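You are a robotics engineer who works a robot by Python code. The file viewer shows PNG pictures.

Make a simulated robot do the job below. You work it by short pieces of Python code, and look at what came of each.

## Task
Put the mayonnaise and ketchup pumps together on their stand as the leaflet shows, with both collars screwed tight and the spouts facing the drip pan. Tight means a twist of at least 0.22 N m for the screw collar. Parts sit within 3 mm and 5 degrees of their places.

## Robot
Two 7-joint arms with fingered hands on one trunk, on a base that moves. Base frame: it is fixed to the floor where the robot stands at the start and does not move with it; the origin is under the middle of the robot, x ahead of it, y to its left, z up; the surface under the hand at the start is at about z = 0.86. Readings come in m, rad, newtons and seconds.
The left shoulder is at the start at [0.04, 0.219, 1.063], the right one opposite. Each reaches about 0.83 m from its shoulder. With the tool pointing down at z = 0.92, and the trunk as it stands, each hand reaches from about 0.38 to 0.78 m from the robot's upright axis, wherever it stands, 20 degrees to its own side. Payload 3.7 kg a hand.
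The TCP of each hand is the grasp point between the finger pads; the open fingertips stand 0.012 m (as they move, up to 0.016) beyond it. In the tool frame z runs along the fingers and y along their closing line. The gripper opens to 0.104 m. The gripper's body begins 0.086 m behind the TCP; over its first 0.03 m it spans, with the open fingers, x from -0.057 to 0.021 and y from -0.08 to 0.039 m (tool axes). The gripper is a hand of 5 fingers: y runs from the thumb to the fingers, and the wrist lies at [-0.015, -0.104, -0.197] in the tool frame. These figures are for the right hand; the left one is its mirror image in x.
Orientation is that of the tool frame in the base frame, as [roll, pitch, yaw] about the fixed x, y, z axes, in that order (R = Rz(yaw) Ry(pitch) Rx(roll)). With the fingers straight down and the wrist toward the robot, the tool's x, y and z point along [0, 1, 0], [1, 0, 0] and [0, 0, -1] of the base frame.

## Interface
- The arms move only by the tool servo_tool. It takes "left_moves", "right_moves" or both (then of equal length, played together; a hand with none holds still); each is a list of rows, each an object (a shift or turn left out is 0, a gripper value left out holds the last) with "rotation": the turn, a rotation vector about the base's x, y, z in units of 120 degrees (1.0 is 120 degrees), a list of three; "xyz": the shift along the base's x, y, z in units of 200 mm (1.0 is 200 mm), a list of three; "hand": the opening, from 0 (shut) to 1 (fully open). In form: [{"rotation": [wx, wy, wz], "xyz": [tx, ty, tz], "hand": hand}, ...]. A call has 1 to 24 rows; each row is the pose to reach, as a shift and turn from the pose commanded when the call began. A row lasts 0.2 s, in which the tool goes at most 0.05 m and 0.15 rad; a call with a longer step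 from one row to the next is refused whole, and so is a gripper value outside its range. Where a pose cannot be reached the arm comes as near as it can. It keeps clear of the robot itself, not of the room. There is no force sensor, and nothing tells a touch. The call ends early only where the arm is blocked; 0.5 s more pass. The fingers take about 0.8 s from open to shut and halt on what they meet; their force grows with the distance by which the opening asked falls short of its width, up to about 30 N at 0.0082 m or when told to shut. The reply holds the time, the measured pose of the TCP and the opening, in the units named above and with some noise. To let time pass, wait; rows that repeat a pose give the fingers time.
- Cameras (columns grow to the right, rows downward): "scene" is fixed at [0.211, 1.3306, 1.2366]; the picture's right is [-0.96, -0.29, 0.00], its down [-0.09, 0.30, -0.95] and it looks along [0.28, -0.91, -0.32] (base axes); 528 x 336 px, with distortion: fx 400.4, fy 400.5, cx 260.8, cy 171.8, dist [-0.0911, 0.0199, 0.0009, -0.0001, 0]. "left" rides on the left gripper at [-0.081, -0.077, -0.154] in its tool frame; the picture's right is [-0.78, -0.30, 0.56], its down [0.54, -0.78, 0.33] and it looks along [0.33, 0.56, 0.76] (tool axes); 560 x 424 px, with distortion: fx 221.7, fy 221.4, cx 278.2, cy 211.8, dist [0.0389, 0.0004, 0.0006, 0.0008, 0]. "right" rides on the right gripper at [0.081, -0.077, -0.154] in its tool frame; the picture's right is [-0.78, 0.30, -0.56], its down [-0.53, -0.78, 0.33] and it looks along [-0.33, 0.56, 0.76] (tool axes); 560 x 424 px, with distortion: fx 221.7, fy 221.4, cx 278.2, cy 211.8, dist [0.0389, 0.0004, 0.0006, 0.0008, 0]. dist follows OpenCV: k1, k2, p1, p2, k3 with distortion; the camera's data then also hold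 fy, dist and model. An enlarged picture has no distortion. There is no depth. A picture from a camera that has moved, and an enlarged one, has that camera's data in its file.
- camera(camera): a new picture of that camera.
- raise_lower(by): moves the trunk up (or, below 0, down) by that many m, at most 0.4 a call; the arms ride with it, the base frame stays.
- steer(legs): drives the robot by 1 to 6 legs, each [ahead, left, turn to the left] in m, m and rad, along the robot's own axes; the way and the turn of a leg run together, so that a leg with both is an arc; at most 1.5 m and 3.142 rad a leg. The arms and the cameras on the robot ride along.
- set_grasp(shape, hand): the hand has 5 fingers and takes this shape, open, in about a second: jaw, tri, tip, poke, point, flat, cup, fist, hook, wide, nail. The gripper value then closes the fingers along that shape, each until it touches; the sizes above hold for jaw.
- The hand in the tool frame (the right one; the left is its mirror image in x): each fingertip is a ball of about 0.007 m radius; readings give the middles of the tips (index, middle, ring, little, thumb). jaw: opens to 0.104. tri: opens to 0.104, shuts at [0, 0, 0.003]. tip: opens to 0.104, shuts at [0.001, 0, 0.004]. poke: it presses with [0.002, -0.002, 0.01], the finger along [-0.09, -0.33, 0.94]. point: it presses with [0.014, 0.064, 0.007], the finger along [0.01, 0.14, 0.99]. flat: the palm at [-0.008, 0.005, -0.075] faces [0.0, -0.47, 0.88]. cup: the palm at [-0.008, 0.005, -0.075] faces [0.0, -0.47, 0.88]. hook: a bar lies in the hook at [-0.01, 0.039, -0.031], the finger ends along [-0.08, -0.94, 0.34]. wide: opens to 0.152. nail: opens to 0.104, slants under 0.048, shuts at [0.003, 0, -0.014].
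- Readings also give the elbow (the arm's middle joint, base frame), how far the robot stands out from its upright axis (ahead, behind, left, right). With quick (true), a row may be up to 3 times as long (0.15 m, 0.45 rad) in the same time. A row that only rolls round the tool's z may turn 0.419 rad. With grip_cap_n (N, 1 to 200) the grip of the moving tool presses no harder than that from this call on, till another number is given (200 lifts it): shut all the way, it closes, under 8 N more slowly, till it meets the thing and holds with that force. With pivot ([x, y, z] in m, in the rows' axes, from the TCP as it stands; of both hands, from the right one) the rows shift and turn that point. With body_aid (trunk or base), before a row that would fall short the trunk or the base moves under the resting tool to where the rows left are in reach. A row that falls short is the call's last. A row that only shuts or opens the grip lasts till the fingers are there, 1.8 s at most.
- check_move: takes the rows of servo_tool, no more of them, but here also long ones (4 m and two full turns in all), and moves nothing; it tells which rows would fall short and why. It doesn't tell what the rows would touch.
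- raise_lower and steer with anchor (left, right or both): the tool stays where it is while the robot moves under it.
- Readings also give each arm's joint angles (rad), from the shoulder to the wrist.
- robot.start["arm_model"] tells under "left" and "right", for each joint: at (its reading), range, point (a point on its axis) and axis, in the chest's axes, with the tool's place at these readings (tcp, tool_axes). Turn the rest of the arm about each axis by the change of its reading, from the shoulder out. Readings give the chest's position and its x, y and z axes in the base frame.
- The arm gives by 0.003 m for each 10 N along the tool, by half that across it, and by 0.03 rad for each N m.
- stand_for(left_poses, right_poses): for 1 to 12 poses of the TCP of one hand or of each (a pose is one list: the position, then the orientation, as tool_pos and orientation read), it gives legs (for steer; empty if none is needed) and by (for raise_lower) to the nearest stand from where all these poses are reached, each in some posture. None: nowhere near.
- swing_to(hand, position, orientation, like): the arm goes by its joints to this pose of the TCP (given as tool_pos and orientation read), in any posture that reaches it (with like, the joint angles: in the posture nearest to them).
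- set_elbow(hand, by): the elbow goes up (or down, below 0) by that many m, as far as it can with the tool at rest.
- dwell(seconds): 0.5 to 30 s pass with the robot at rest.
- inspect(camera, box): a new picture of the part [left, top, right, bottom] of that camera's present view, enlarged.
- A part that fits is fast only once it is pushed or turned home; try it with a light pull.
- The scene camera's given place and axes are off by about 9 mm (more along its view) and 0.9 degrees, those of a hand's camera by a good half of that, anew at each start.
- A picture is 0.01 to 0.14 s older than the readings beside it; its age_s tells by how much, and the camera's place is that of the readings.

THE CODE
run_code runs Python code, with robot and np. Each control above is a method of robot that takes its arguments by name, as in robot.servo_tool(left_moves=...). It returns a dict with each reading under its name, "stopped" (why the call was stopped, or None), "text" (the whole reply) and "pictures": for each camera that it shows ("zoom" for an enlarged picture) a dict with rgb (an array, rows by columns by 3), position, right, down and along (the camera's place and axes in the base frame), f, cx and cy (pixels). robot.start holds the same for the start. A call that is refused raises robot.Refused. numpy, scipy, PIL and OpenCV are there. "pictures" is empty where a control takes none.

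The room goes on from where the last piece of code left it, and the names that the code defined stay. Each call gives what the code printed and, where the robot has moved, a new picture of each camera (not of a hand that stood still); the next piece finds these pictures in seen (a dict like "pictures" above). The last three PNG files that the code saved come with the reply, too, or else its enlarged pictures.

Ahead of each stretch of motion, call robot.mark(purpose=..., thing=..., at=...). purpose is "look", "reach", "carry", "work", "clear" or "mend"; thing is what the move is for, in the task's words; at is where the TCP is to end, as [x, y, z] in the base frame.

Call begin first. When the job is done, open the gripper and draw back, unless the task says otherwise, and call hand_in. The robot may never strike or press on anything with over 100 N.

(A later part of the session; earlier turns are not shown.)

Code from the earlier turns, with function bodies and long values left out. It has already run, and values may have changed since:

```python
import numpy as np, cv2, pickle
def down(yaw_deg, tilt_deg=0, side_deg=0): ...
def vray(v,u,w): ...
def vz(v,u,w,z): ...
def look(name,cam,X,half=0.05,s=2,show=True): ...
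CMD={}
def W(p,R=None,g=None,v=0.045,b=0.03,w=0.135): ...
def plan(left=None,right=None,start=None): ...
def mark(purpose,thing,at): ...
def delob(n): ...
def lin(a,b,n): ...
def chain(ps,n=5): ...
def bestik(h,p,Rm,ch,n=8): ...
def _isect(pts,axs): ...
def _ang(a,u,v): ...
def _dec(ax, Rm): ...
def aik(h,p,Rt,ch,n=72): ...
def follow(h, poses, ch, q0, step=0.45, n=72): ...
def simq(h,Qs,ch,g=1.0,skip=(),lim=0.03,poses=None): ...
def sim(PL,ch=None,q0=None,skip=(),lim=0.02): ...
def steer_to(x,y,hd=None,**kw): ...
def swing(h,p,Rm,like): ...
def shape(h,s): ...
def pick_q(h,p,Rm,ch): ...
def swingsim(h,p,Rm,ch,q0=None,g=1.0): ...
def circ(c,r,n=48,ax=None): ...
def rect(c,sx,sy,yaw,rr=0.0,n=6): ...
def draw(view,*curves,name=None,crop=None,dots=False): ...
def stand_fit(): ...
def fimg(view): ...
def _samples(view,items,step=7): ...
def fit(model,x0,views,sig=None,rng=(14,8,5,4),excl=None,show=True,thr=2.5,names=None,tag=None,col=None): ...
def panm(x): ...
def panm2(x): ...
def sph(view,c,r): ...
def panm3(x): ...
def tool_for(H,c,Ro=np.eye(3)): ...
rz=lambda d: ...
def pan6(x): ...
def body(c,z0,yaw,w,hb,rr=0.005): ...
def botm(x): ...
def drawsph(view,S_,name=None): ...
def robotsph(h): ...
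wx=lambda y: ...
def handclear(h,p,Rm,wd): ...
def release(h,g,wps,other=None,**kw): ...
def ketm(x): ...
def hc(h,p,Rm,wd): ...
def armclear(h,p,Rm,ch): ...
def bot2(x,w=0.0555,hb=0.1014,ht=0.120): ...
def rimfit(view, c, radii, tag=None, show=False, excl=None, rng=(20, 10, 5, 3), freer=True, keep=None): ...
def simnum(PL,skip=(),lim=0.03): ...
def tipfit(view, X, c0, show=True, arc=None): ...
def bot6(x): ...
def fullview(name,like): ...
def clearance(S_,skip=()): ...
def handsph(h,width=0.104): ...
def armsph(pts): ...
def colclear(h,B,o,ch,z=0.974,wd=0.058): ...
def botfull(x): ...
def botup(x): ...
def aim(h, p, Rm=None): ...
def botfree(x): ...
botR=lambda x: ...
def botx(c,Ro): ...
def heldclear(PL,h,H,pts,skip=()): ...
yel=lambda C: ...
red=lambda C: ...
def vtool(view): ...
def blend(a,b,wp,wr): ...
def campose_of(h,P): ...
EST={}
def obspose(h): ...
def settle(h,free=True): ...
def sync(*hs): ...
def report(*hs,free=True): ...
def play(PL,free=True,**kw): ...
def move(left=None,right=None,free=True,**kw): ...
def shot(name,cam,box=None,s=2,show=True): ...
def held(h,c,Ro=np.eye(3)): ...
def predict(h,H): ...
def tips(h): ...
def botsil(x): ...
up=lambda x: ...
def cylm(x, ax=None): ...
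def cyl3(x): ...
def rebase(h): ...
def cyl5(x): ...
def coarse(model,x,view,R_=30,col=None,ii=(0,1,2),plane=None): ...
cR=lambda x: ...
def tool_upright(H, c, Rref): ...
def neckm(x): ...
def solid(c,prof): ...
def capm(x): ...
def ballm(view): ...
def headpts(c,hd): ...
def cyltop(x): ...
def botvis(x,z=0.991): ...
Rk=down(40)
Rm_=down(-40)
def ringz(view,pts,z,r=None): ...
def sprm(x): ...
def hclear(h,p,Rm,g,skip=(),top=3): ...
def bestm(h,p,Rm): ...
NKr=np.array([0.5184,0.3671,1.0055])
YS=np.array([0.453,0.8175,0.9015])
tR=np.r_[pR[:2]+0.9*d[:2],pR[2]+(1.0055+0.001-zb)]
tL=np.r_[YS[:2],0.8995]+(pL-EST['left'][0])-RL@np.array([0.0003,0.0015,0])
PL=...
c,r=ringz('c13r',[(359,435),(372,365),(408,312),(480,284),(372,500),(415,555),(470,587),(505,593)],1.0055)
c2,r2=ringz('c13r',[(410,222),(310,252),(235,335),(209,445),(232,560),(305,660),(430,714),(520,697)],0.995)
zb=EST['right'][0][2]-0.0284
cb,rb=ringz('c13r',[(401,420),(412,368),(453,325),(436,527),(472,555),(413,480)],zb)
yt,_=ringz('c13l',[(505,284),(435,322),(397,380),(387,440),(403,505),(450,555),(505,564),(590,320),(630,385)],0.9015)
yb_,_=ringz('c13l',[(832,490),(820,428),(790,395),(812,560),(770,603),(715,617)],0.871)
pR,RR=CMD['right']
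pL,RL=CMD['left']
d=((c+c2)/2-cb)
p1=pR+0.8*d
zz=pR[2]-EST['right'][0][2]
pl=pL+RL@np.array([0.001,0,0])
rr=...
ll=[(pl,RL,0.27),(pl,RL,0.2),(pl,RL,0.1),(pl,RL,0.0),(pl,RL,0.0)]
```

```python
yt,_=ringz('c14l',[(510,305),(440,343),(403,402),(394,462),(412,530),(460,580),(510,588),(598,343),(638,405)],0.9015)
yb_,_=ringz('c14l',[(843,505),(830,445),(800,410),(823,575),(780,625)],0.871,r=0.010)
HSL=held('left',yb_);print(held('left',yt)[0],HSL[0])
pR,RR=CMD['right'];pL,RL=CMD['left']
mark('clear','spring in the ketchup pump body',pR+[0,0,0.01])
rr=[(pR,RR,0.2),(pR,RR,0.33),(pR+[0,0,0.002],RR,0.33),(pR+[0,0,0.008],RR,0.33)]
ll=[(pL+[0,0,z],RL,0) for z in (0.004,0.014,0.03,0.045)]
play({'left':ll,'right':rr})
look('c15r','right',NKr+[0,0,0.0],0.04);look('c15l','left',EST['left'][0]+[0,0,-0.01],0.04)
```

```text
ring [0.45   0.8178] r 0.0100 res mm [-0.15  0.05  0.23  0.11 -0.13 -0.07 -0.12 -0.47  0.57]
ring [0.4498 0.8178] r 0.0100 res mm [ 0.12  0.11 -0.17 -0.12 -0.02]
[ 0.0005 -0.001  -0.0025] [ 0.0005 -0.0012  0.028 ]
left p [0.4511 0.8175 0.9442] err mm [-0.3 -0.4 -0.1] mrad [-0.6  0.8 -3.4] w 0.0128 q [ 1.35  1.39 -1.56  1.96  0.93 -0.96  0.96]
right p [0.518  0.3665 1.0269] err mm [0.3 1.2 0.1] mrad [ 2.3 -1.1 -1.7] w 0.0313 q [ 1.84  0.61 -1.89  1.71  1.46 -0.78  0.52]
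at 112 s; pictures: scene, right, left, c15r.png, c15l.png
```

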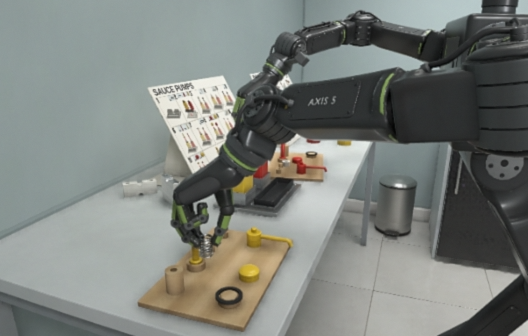

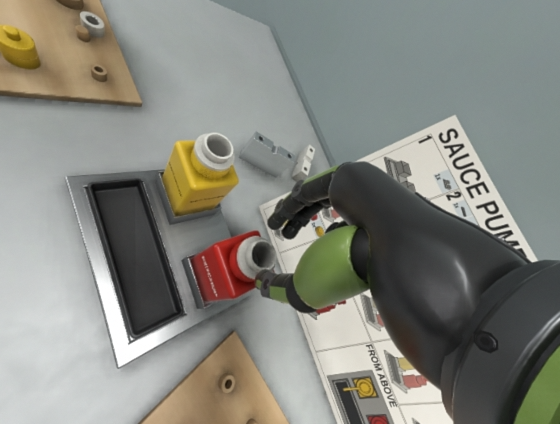

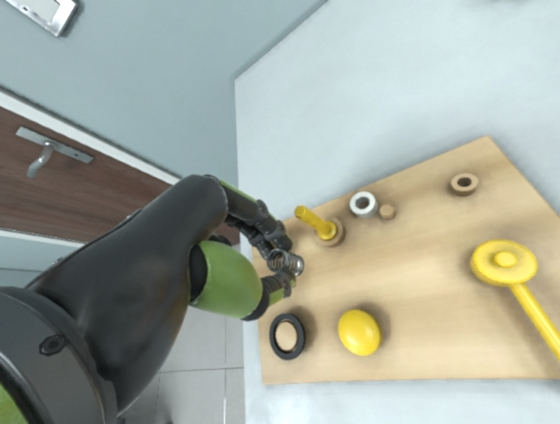

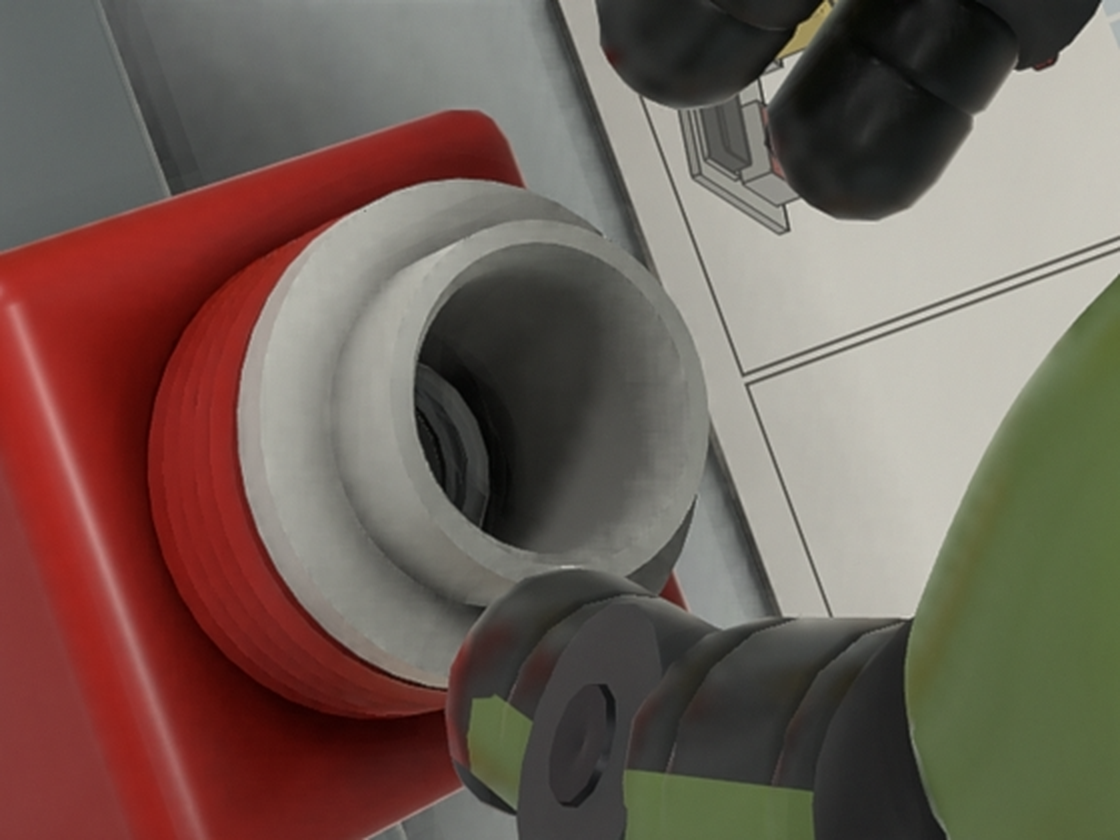

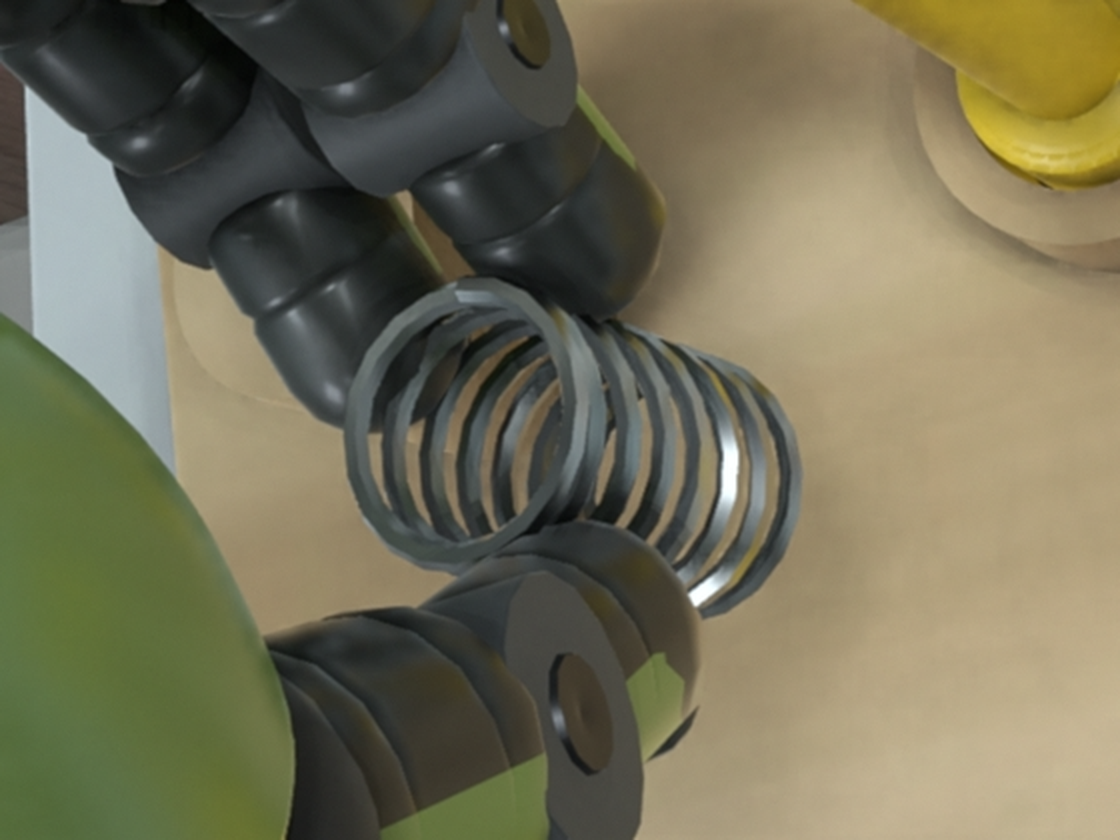

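```python
c,r=ringz('c15r',[(414,385),(430,320),(475,265),(540,243),(430,470),(470,522),(520,551),(665,330),(686,420),(665,500)],1.0055)
for z in (0.965,0.97,0.975,0.98):
    P=np.array([vz('c15r',u,w,z) for u,w in [(488,480),(467,402),(422,364),(482,520)]]);print(z,np.linalg.norm(P[:,:2]-c[:2],axis=1).round(4))
delob('yspr')
RP=np.array([0.5019,0.1281,0.9445])
for hd in range(-20,90,20):
    p=np.r_[RP[:2],0.937];print(hd,bestm('right',p,down(hd)),hclear('right',p,down(hd),0.3,skip=('rrod',)))
```

```text
ring [0.5185 0.3671] r 0.0120 res mm [-0.   -0.14 -0.09  0.14  0.2   0.03 -0.13  0.01 -0.04  0.02]
0.965 [0.0168 0.0168 0.0151 0.0163]
0.97 [0.014  0.0138 0.0125 0.0137]
0.975 [0.0112 0.0109 0.0102 0.0113]
0.98 [0.0085 0.0081 0.0081 0.0093]
-20 0.61 [('rcap', 0.0373), ('rhold', 0.0379), ('rsp', 0.044)]
0 0.64 [('rcap', 0.0365), ('rhold', 0.045), ('rsp', 0.0475)]
20 0.72 [('rcap', 0.0366), ('rsp', 0.0507), ('rhold', 0.053)]
40 0.87 [('rcap', 0.0379), ('rhold', 0.0459), ('rsp', 0.0462)]
60 0.97 [('rhold', 0.0395), ('rcap', 0.0407), ('rsp', 0.0426)]
80 0.77 [('rhold', 0.035), ('rsp', 0.0404), ('rcap', 0.0446)]
at 112 s; pictures: none, as the robot has not moved
```

```python
pR,RR=CMD['right'];pL,RL=CMD['left']
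NMl=np.array([0.5222,0.4805,1.0055])
tL=np.r_[NMl[:2],1.0055+0.012]-Rm_@HSL[0]
wl=[W(pL+[-0.003,0,0.06],v=0.035,b=0.03),W([0.48,0.66,1.06],down(-15),b=0.06),W(tL+[0,0,0.008],Rm_,b=0.008),W(tL,v=0.02)]
wr=[W(pR+[0,0,0.018],v=0.03,b=0.012),W([0.50,0.20,1.02],Rk,g=0.3,b=0.05),W([RP[0],RP[1],0.985],Rk,b=0.015),W([RP[0],RP[1],0.965],v=0.02)]
PL=plan(left=wl,right=wr);sim(PL);heldclear(PL,'left',HSL,[[0,0,0.008,0.011],[0,0,0.02,0.011]])
mark('carry','spring to the mayonnaise pump body',[NMl[0],NMl[1],1.018])
play(PL)
look('c16r','right',RP+[0,0,-0.03],0.06);look('c16l','left',NMl+[0,0,0.015],0.04);look('c16s','scene',NMl+[0,0,0.015],0.04)
```

```text
left 12 rows margin 0.49 q [ 1.5   0.57 -1.37  1.66  1.28 -1.13  0.41] {}
right 12 rows margin 0.72 q [ 1.36  1.16 -1.45  1.67  1.63 -0.87 -0.25] {('hand', 'rrod'): (0.015, 11), ('hand', 'kcyl'): (0.017, 0)}
  arm-arm 0.269 at 11
left held {'yrod': (0.028, 0), 'mneck': (0.024, 11), 'mcyl': (0.009, 11)}
left p [0.5231 0.4785 1.045 ] err mm [ 1.  -2.2 -1.2] mrad [-1.4 -2.7  0.7] w 0.0115 q [ 1.57  0.58 -1.47  1.66  1.32 -1.07  0.43]
right p [0.5017 0.1278 0.9651] err mm [-0.4 -0.7  0.2] mrad [-3.7 -0.6 -0.6] w 0.0291 q [ 1.7   1.15 -1.9   1.68  1.76 -0.73 -0.27]
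at 115 s; pictures: scene, right, left, c16r.png, c16l.png, c16s.png
```

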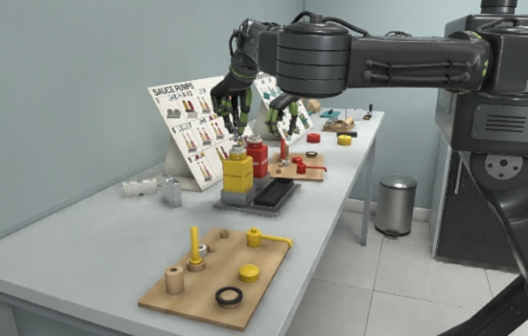

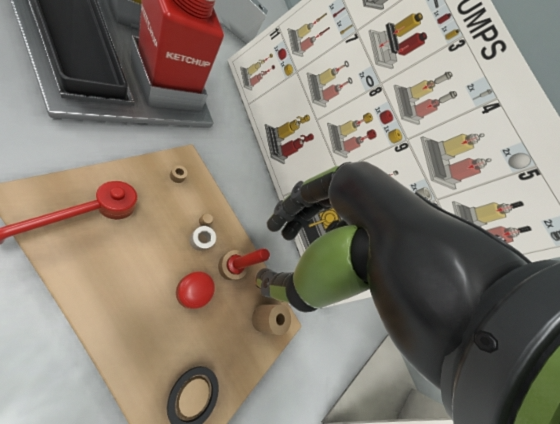

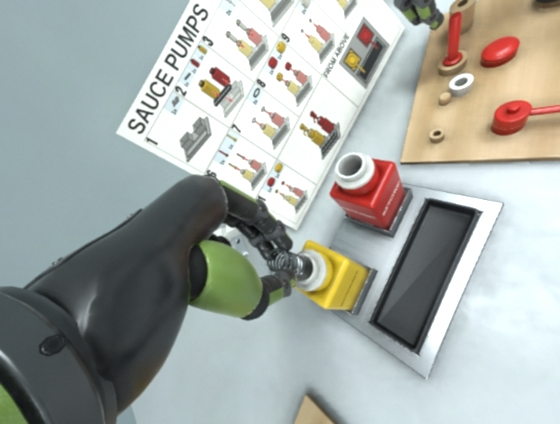

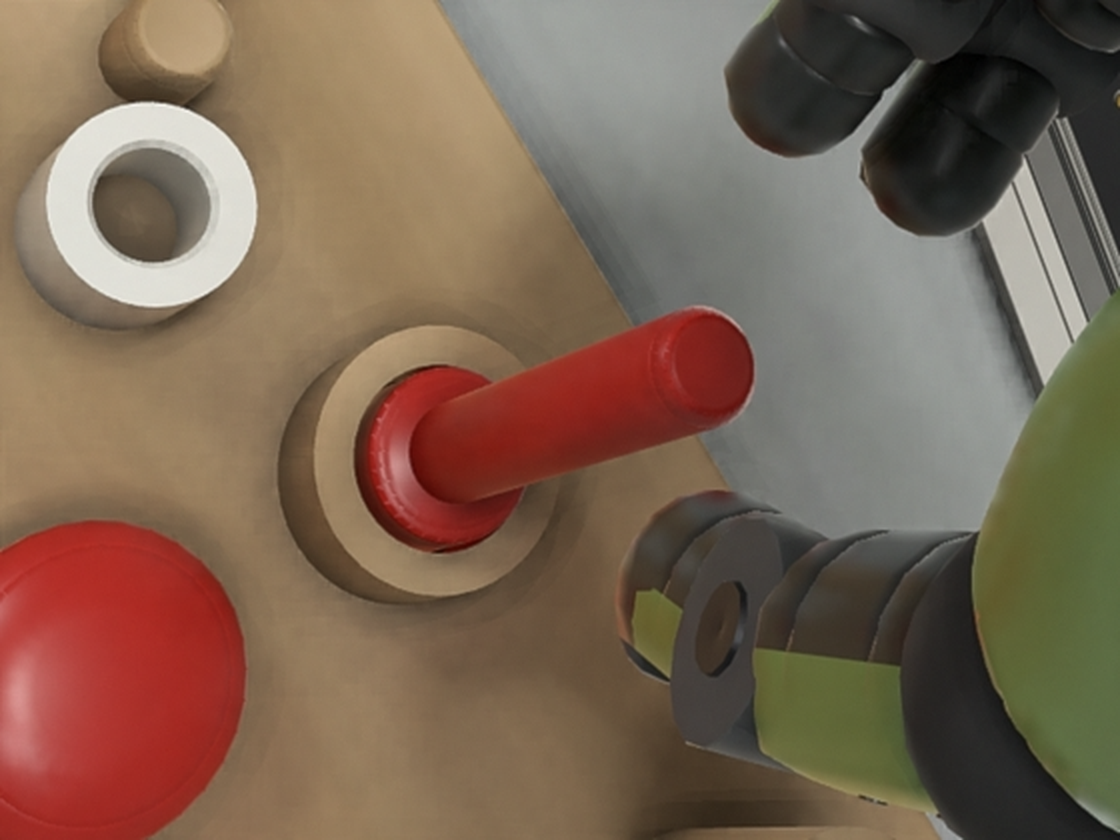

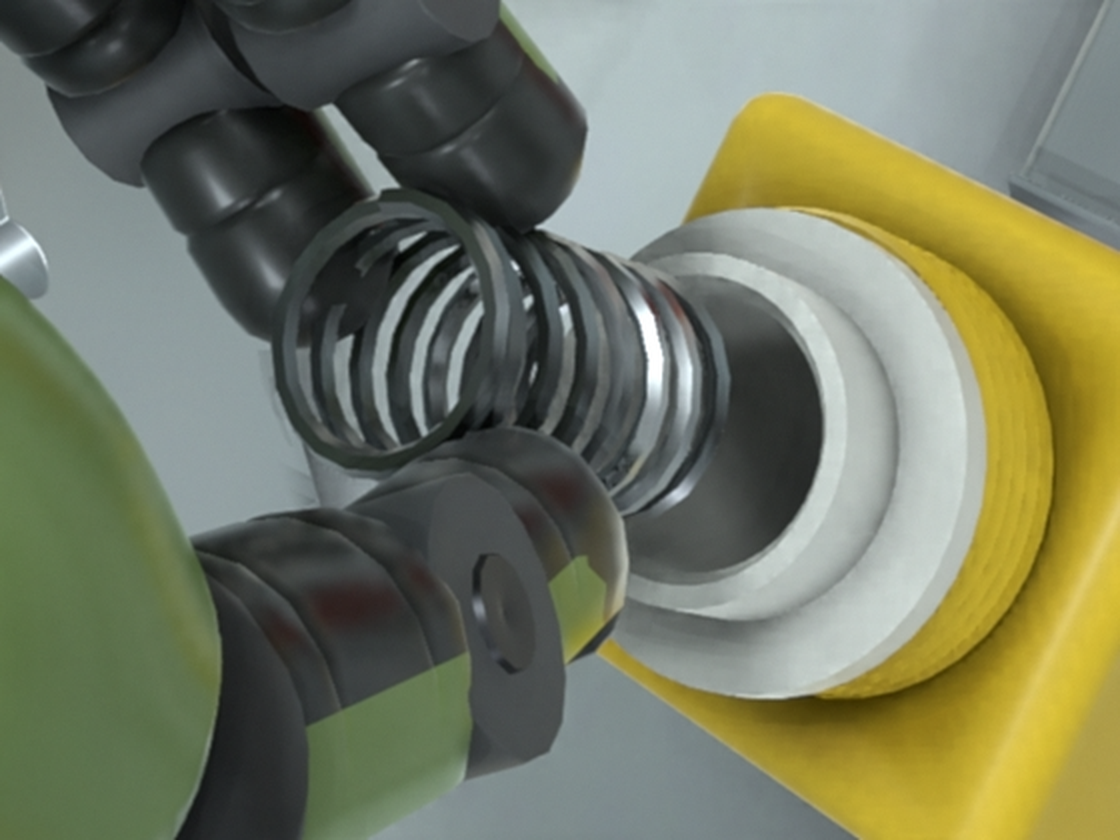

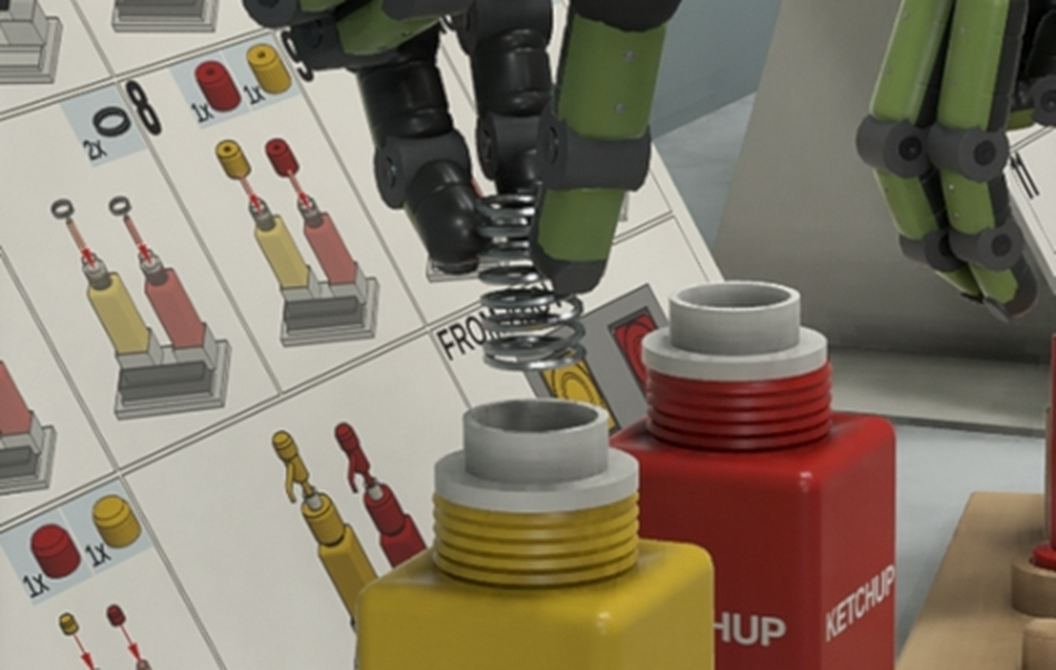

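```python
c,r=ringz('c16l',[(690,276),(750,292),(800,342),(823,420),(808,495),(765,552),(710,573),(650,572)],1.0055)
c2,r2=ringz('c16l',[(750,208),(830,230),(905,290),(952,370),(968,450),(950,545),(895,635),(820,685),(740,692),(670,675)],0.995)
zb=EST['left'][0][2]-0.028
cb,rb=ringz('c16l',[(730,380),(722,335),(700,298),(722,430),(695,485),(660,511),(630,515)],zb)
ct,rt=ringz('c16l',[(388,189),(322,228),(284,285),(272,350),(290,420),(335,462),(385,470),(475,225),(510,285)],zb+0.0305)
print('held',held('left',cb)[0],held('left',ct)[0])
print('scene x: spring',vray('c16s',535,352),)
for nm,uv,y in (('spr',(535,352),0.479),('rim',(535,416),0.4795)):
    o,dd=vray('c16s',*uv);print(nm,o+dd*(y-o[1])/dd[1])
look('c16s2','scene',RP+[0,0,-0.03],0.05)
print(vz('c16r',708,360,0.9445),vz('c16r',440,460,0.881))
```

```text
ring [0.5211 0.4798] r 0.0120 res mm [ 0.18 -0.11 -0.18  0.02  0.12  0.19 -0.21 -0.01]
ring [0.5211 0.4803] r 0.0198 res mm [ 0.58 -0.19 -0.52 -0.21  0.17  0.14  0.28  0.25 -0.27 -0.24]
ring [0.5214 0.4789] r 0.0097 res mm [-0.08  0.01  0.07 -0.17  0.2   0.18 -0.21]
ring [0.5225 0.4796] r 0.0099 res mm [ 0.01 -0.16  0.06  0.14  0.1  -0.07 -0.19 -0.24  0.34]
held [-0.0008 -0.0016  0.028 ] [ 0.0005 -0.0012 -0.0025]
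scene x: spring (array([0.2045, 1.3243, 1.231 ]), array([ 0.3426, -0.9109, -0.2299]))
spr [0.5223 0.479  1.0177]
rim [0.5224 0.4795 1.005 ]
[0.5031 0.1286 0.9445] [0.5029 0.128  0.881 ]
at 115 s; pictures: c16s2.png
```

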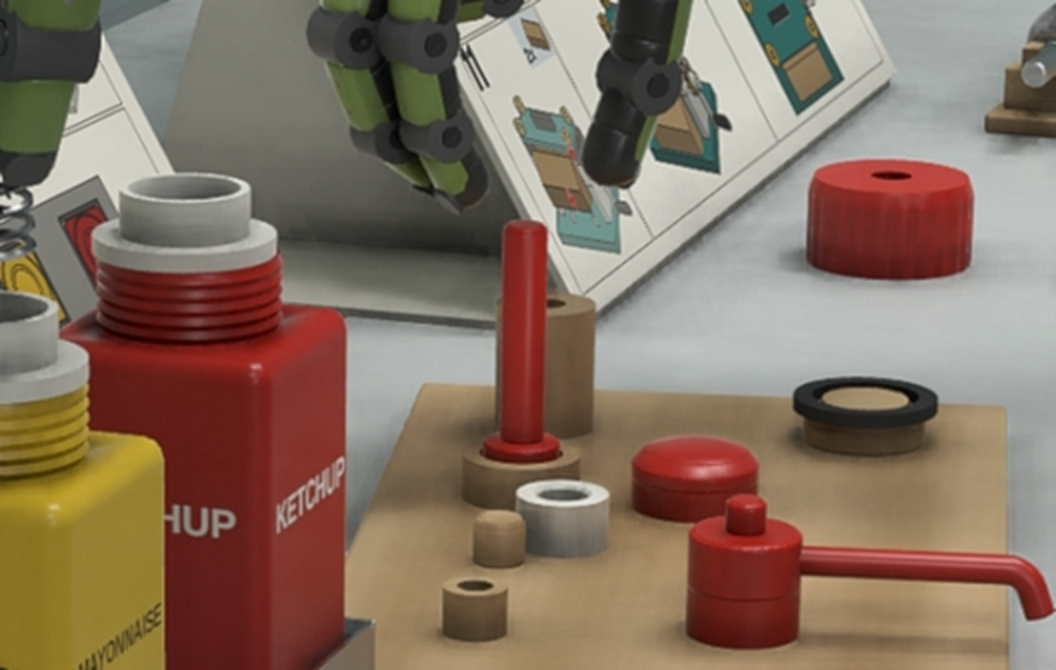

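```python
pR,RR=CMD['right'];pL,RL=CMD['left']
RP=np.array([0.503,0.1284,0.9445])
d=np.array([-0.0002,0.0011,0]);zz=pL[2]-EST['left'][0][2]
p1=pL+d;tL=np.r_[p1[:2],1.0186+zz*0.5]
tR=np.r_[RP[:2],0.9365]+(pR-EST['right'][0])-RR@np.array([0.0003,0.0012,0])
PL=plan(left=[W(p1+[0,0,-0.007],v=0.006,b=0.002),W(tL,v=0.005)],right=[W(tR+[0,0,0.016],v=0.02,b=0.008),W(tR,v=0.012,g=0.25)]);sim(PL)
mark('carry','spring into the mayonnaise pump body',tL)
play(PL)
look('c17r','right',RP+[0,0,-0.03],0.06);look('c17l','left',NMl+[0,0,0.005],0.04);look('c17s','scene',NMl+[0,0,0.005],0.04)
```

```text
left 6 rows margin 0.85 q [ 1.5   0.59 -1.46  1.67  1.27 -1.05  0.43] {('hand', 'mneck'): (0.016, 5), ('hand', 'mcyl'): (0.001, 5)}
right 6 rows margin 0.85 q [ 1.47  1.15 -1.67  1.65  1.67 -0.75 -0.27] {('hand', 'rrod'): (0.006, 5)}
  arm-arm 0.270 at 0
left p [0.522  0.4802 1.0187] err mm [-1.5 -0.1 -0.1] mrad [-1.4 -1.9  1. ] w 0.0113 q [ 1.52  0.59 -1.48  1.68  1.27 -1.03  0.44]
right p [0.5021 0.1276 0.9367] err mm [-0.7 -0.   0.8] mrad [-1.8  0.2 -0.3] w 0.0242 q [ 1.64  1.14 -1.9   1.65  1.75 -0.67 -0.28]
at 117 s; pictures: scene, right, left, c17r.png, c17l.png, c17s.png
```

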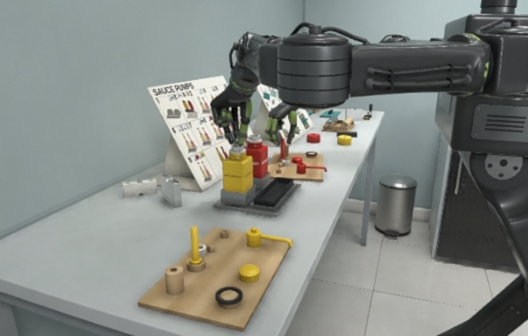

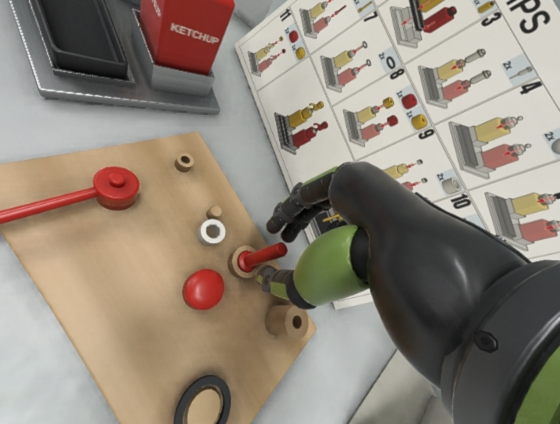

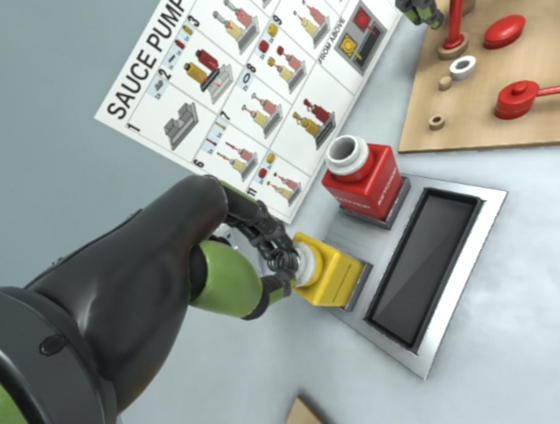

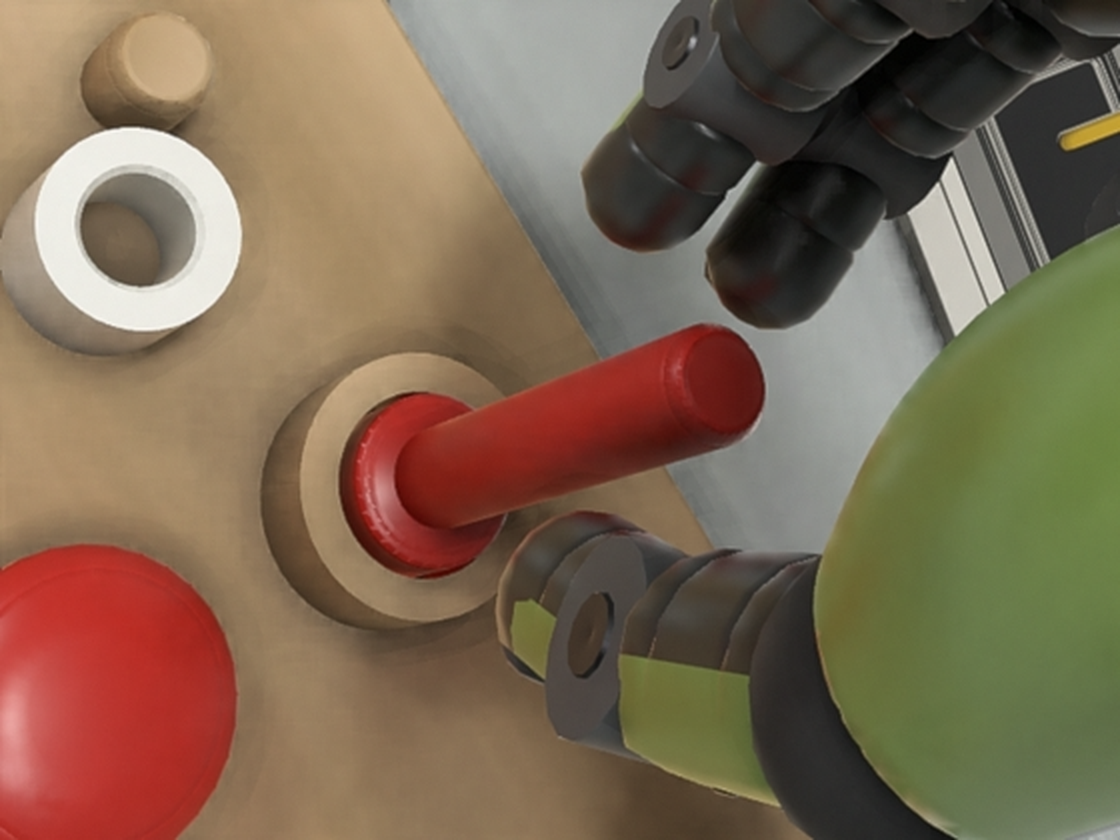

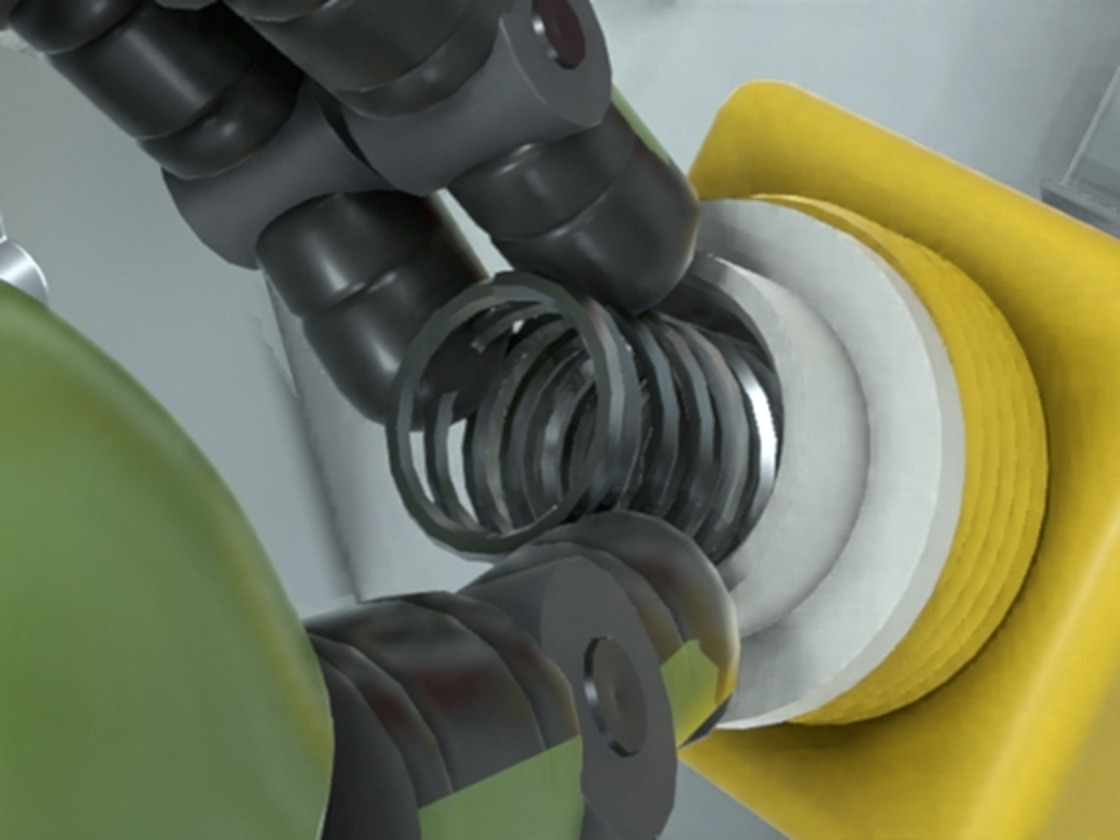

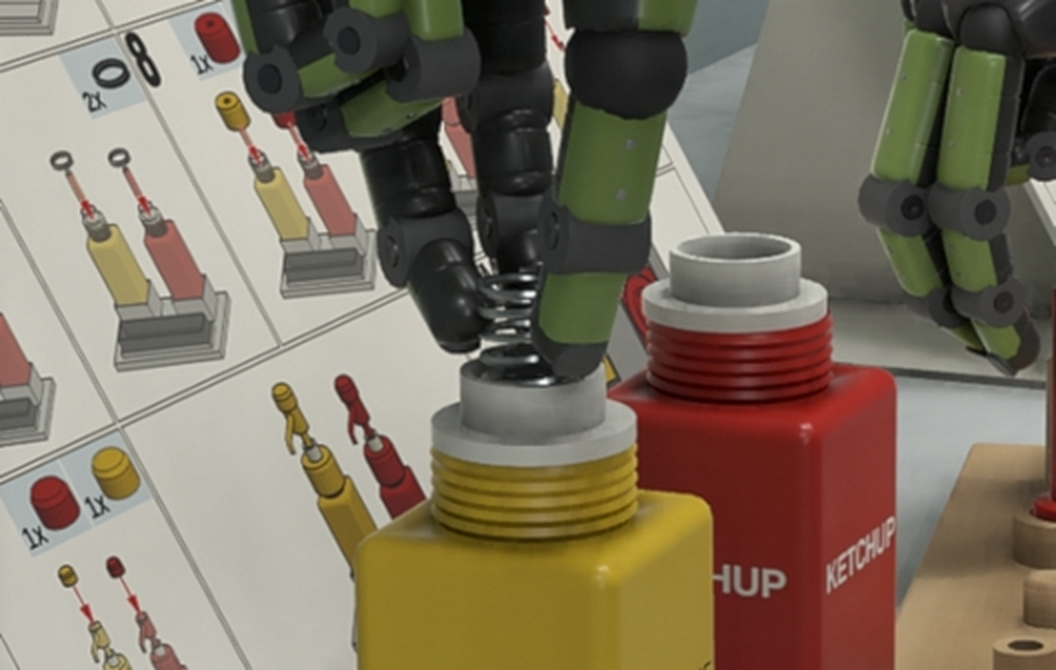

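```python
rt=vz('c17r',716,378,0.9445);print(rt,held('right',rt)[0]);tips('right')
pR,RR=CMD['right'];pL,RL=CMD['left']
hx=held('right',rt)[0]
p2=pR+RR@np.array([np.clip(hx[0]-0.0003,-.002,.002),np.clip(hx[1]-0.0012,-.002,.002),0])
mark('work','drop spring into the mayonnaise pump body, grip the red piston',pL)
play({'left':[(pL,RL,0.2),(pL,RL,0.33),(pL+[0,0,0.002],RL,0.33),(pL+[0,0,0.008],RL,0.33)],'right':[(p2,RR,0.18),(p2,RR,0.08),(p2,RR,0.0),(p2,RR,0.0)]},grip_cap_n=8)
look('c18r','right',RP+[0,0,-0.03],0.06);look('c18l','left',NMl+[0,0,0.0],0.04);look('c18s','scene',RP+[0,0,-0.03],0.04);tips('right')
```

```text
[0.5021 0.1279 0.9445] [ 0.0002  0.0001 -0.0078]
right tips tool [[0.0075, 0.0198, 0.0039], [-0.0083, 0.0211, 0.0044], [0.0002, -0.0227, 0.0042]]
left p [0.5225 0.4807 1.0267] err mm [-0.1  1.  -0.1] mrad [-0.3 -2.3  0.7] w 0.0334 q [ 1.53  0.59 -1.48  1.68  1.28 -1.05  0.44]
right p [0.5021 0.127  0.9362] err mm [ 1.4  0.3 -0.8] mrad [-2.5 -0.6 -0.3] w 0.0058 q [ 1.63  1.14 -1.9   1.65  1.75 -0.66 -0.29]
right tips tool [[0.008, 0.0081, 0.0041], [-0.0087, 0.0096, 0.0037], [-0.0001, -0.0095, 0.0023]]
at 119 s; pictures: scene, right, left, c18r.png, c18l.png, c18s.png
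```

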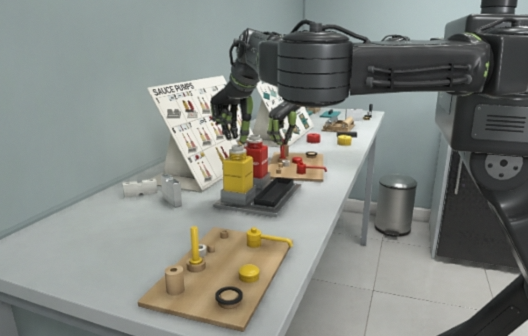

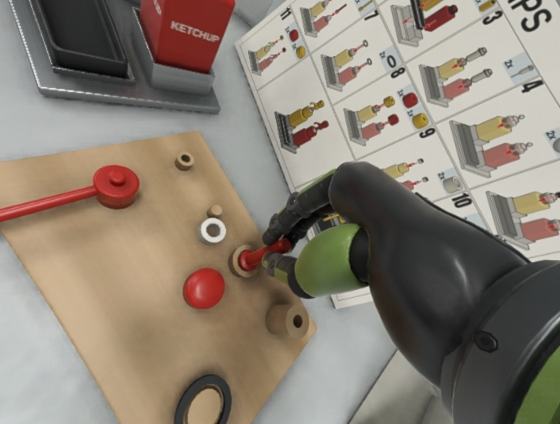

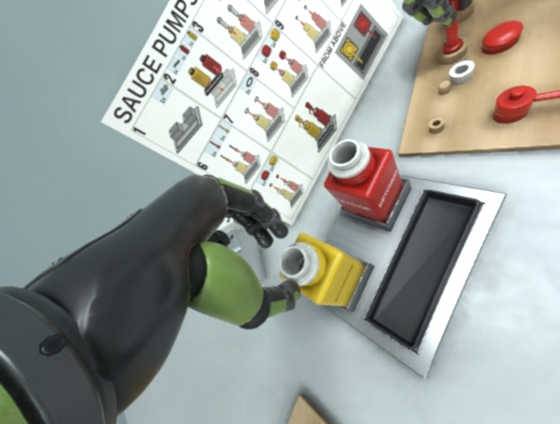

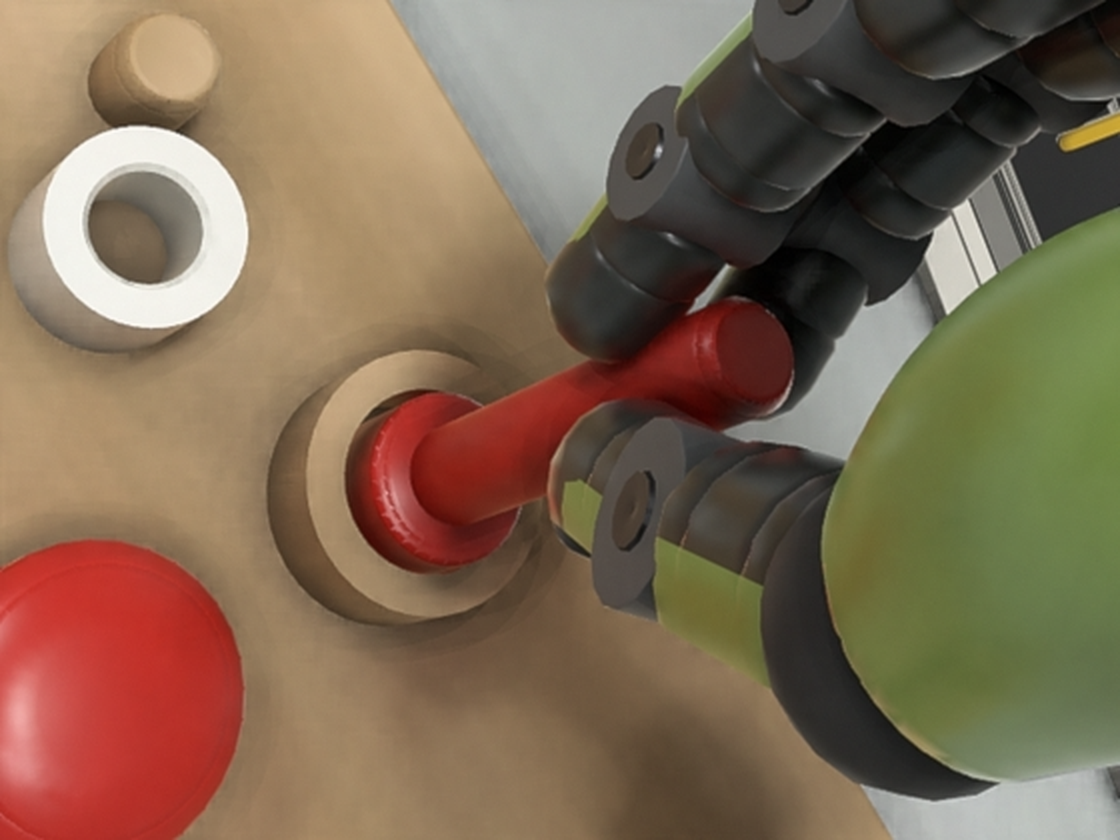

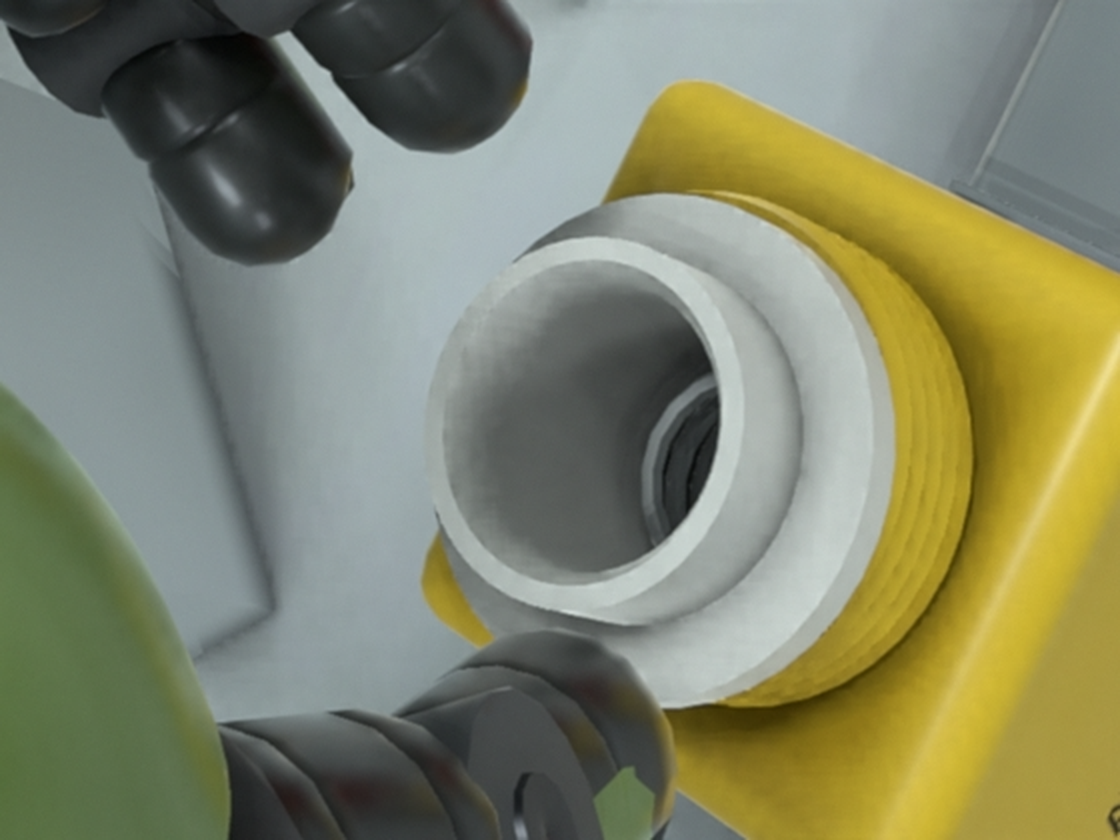

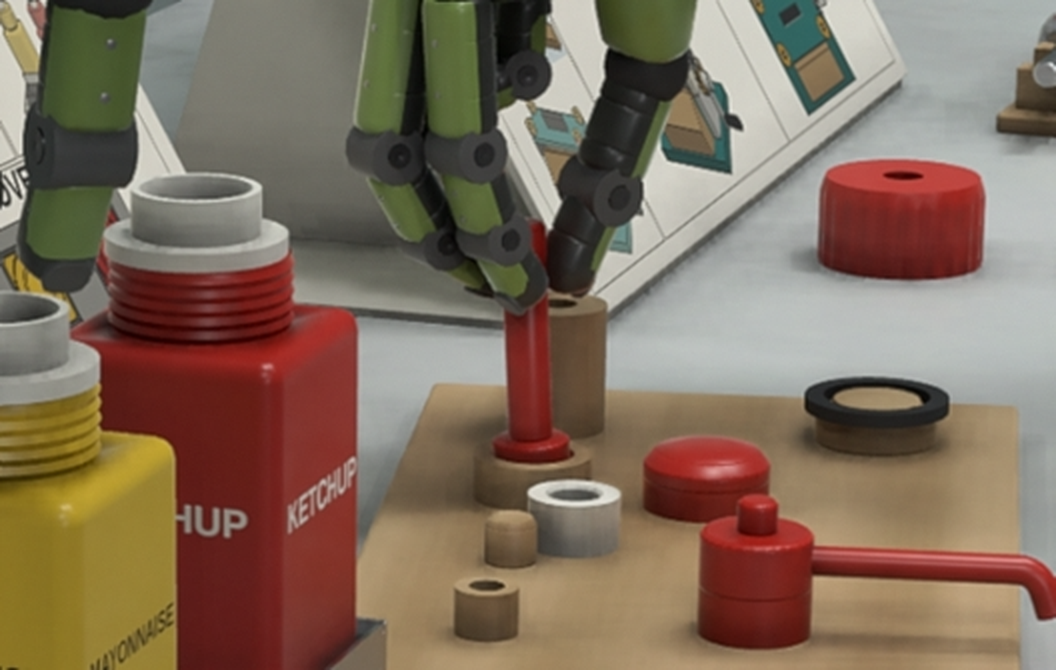

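```python
pR,RR=CMD['right'];pL,RL=CMD['left']
mark('carry','red piston to the ketchup pump body',[0.5185,0.367,1.045])
move(right=[W(pR+[0,0,0.015],v=0.008,b=0.005),W(pR+[0,0,0.075],v=0.03)],left=[W(pL+[0,0.0,0.02],v=0.02)])
X=EST['right'][0]+[0,0,-0.03]
look('c19r','right',X,0.06);look('c19s','scene',X,0.06);look('c19l','left',X,0.07)
```

```text
left p [0.5222 0.4812 1.0472] err mm [-0.8  2.1  1. ] mrad [-1.3 -1.8  1.4] w 0.0334 q [ 1.59  0.59 -1.48  1.67  1.34 -1.07  0.43]
right p [0.5018 0.1271 1.0119] err mm [0.3 0.4 1.1] mrad [-1.2 -0.5 -1. ] w 0.0063 q [ 1.81  1.16 -1.88  1.69  1.8  -0.84 -0.25]
at 120 s; pictures: scene, right, left, c19r.png, c19s.png, c19l.png
```

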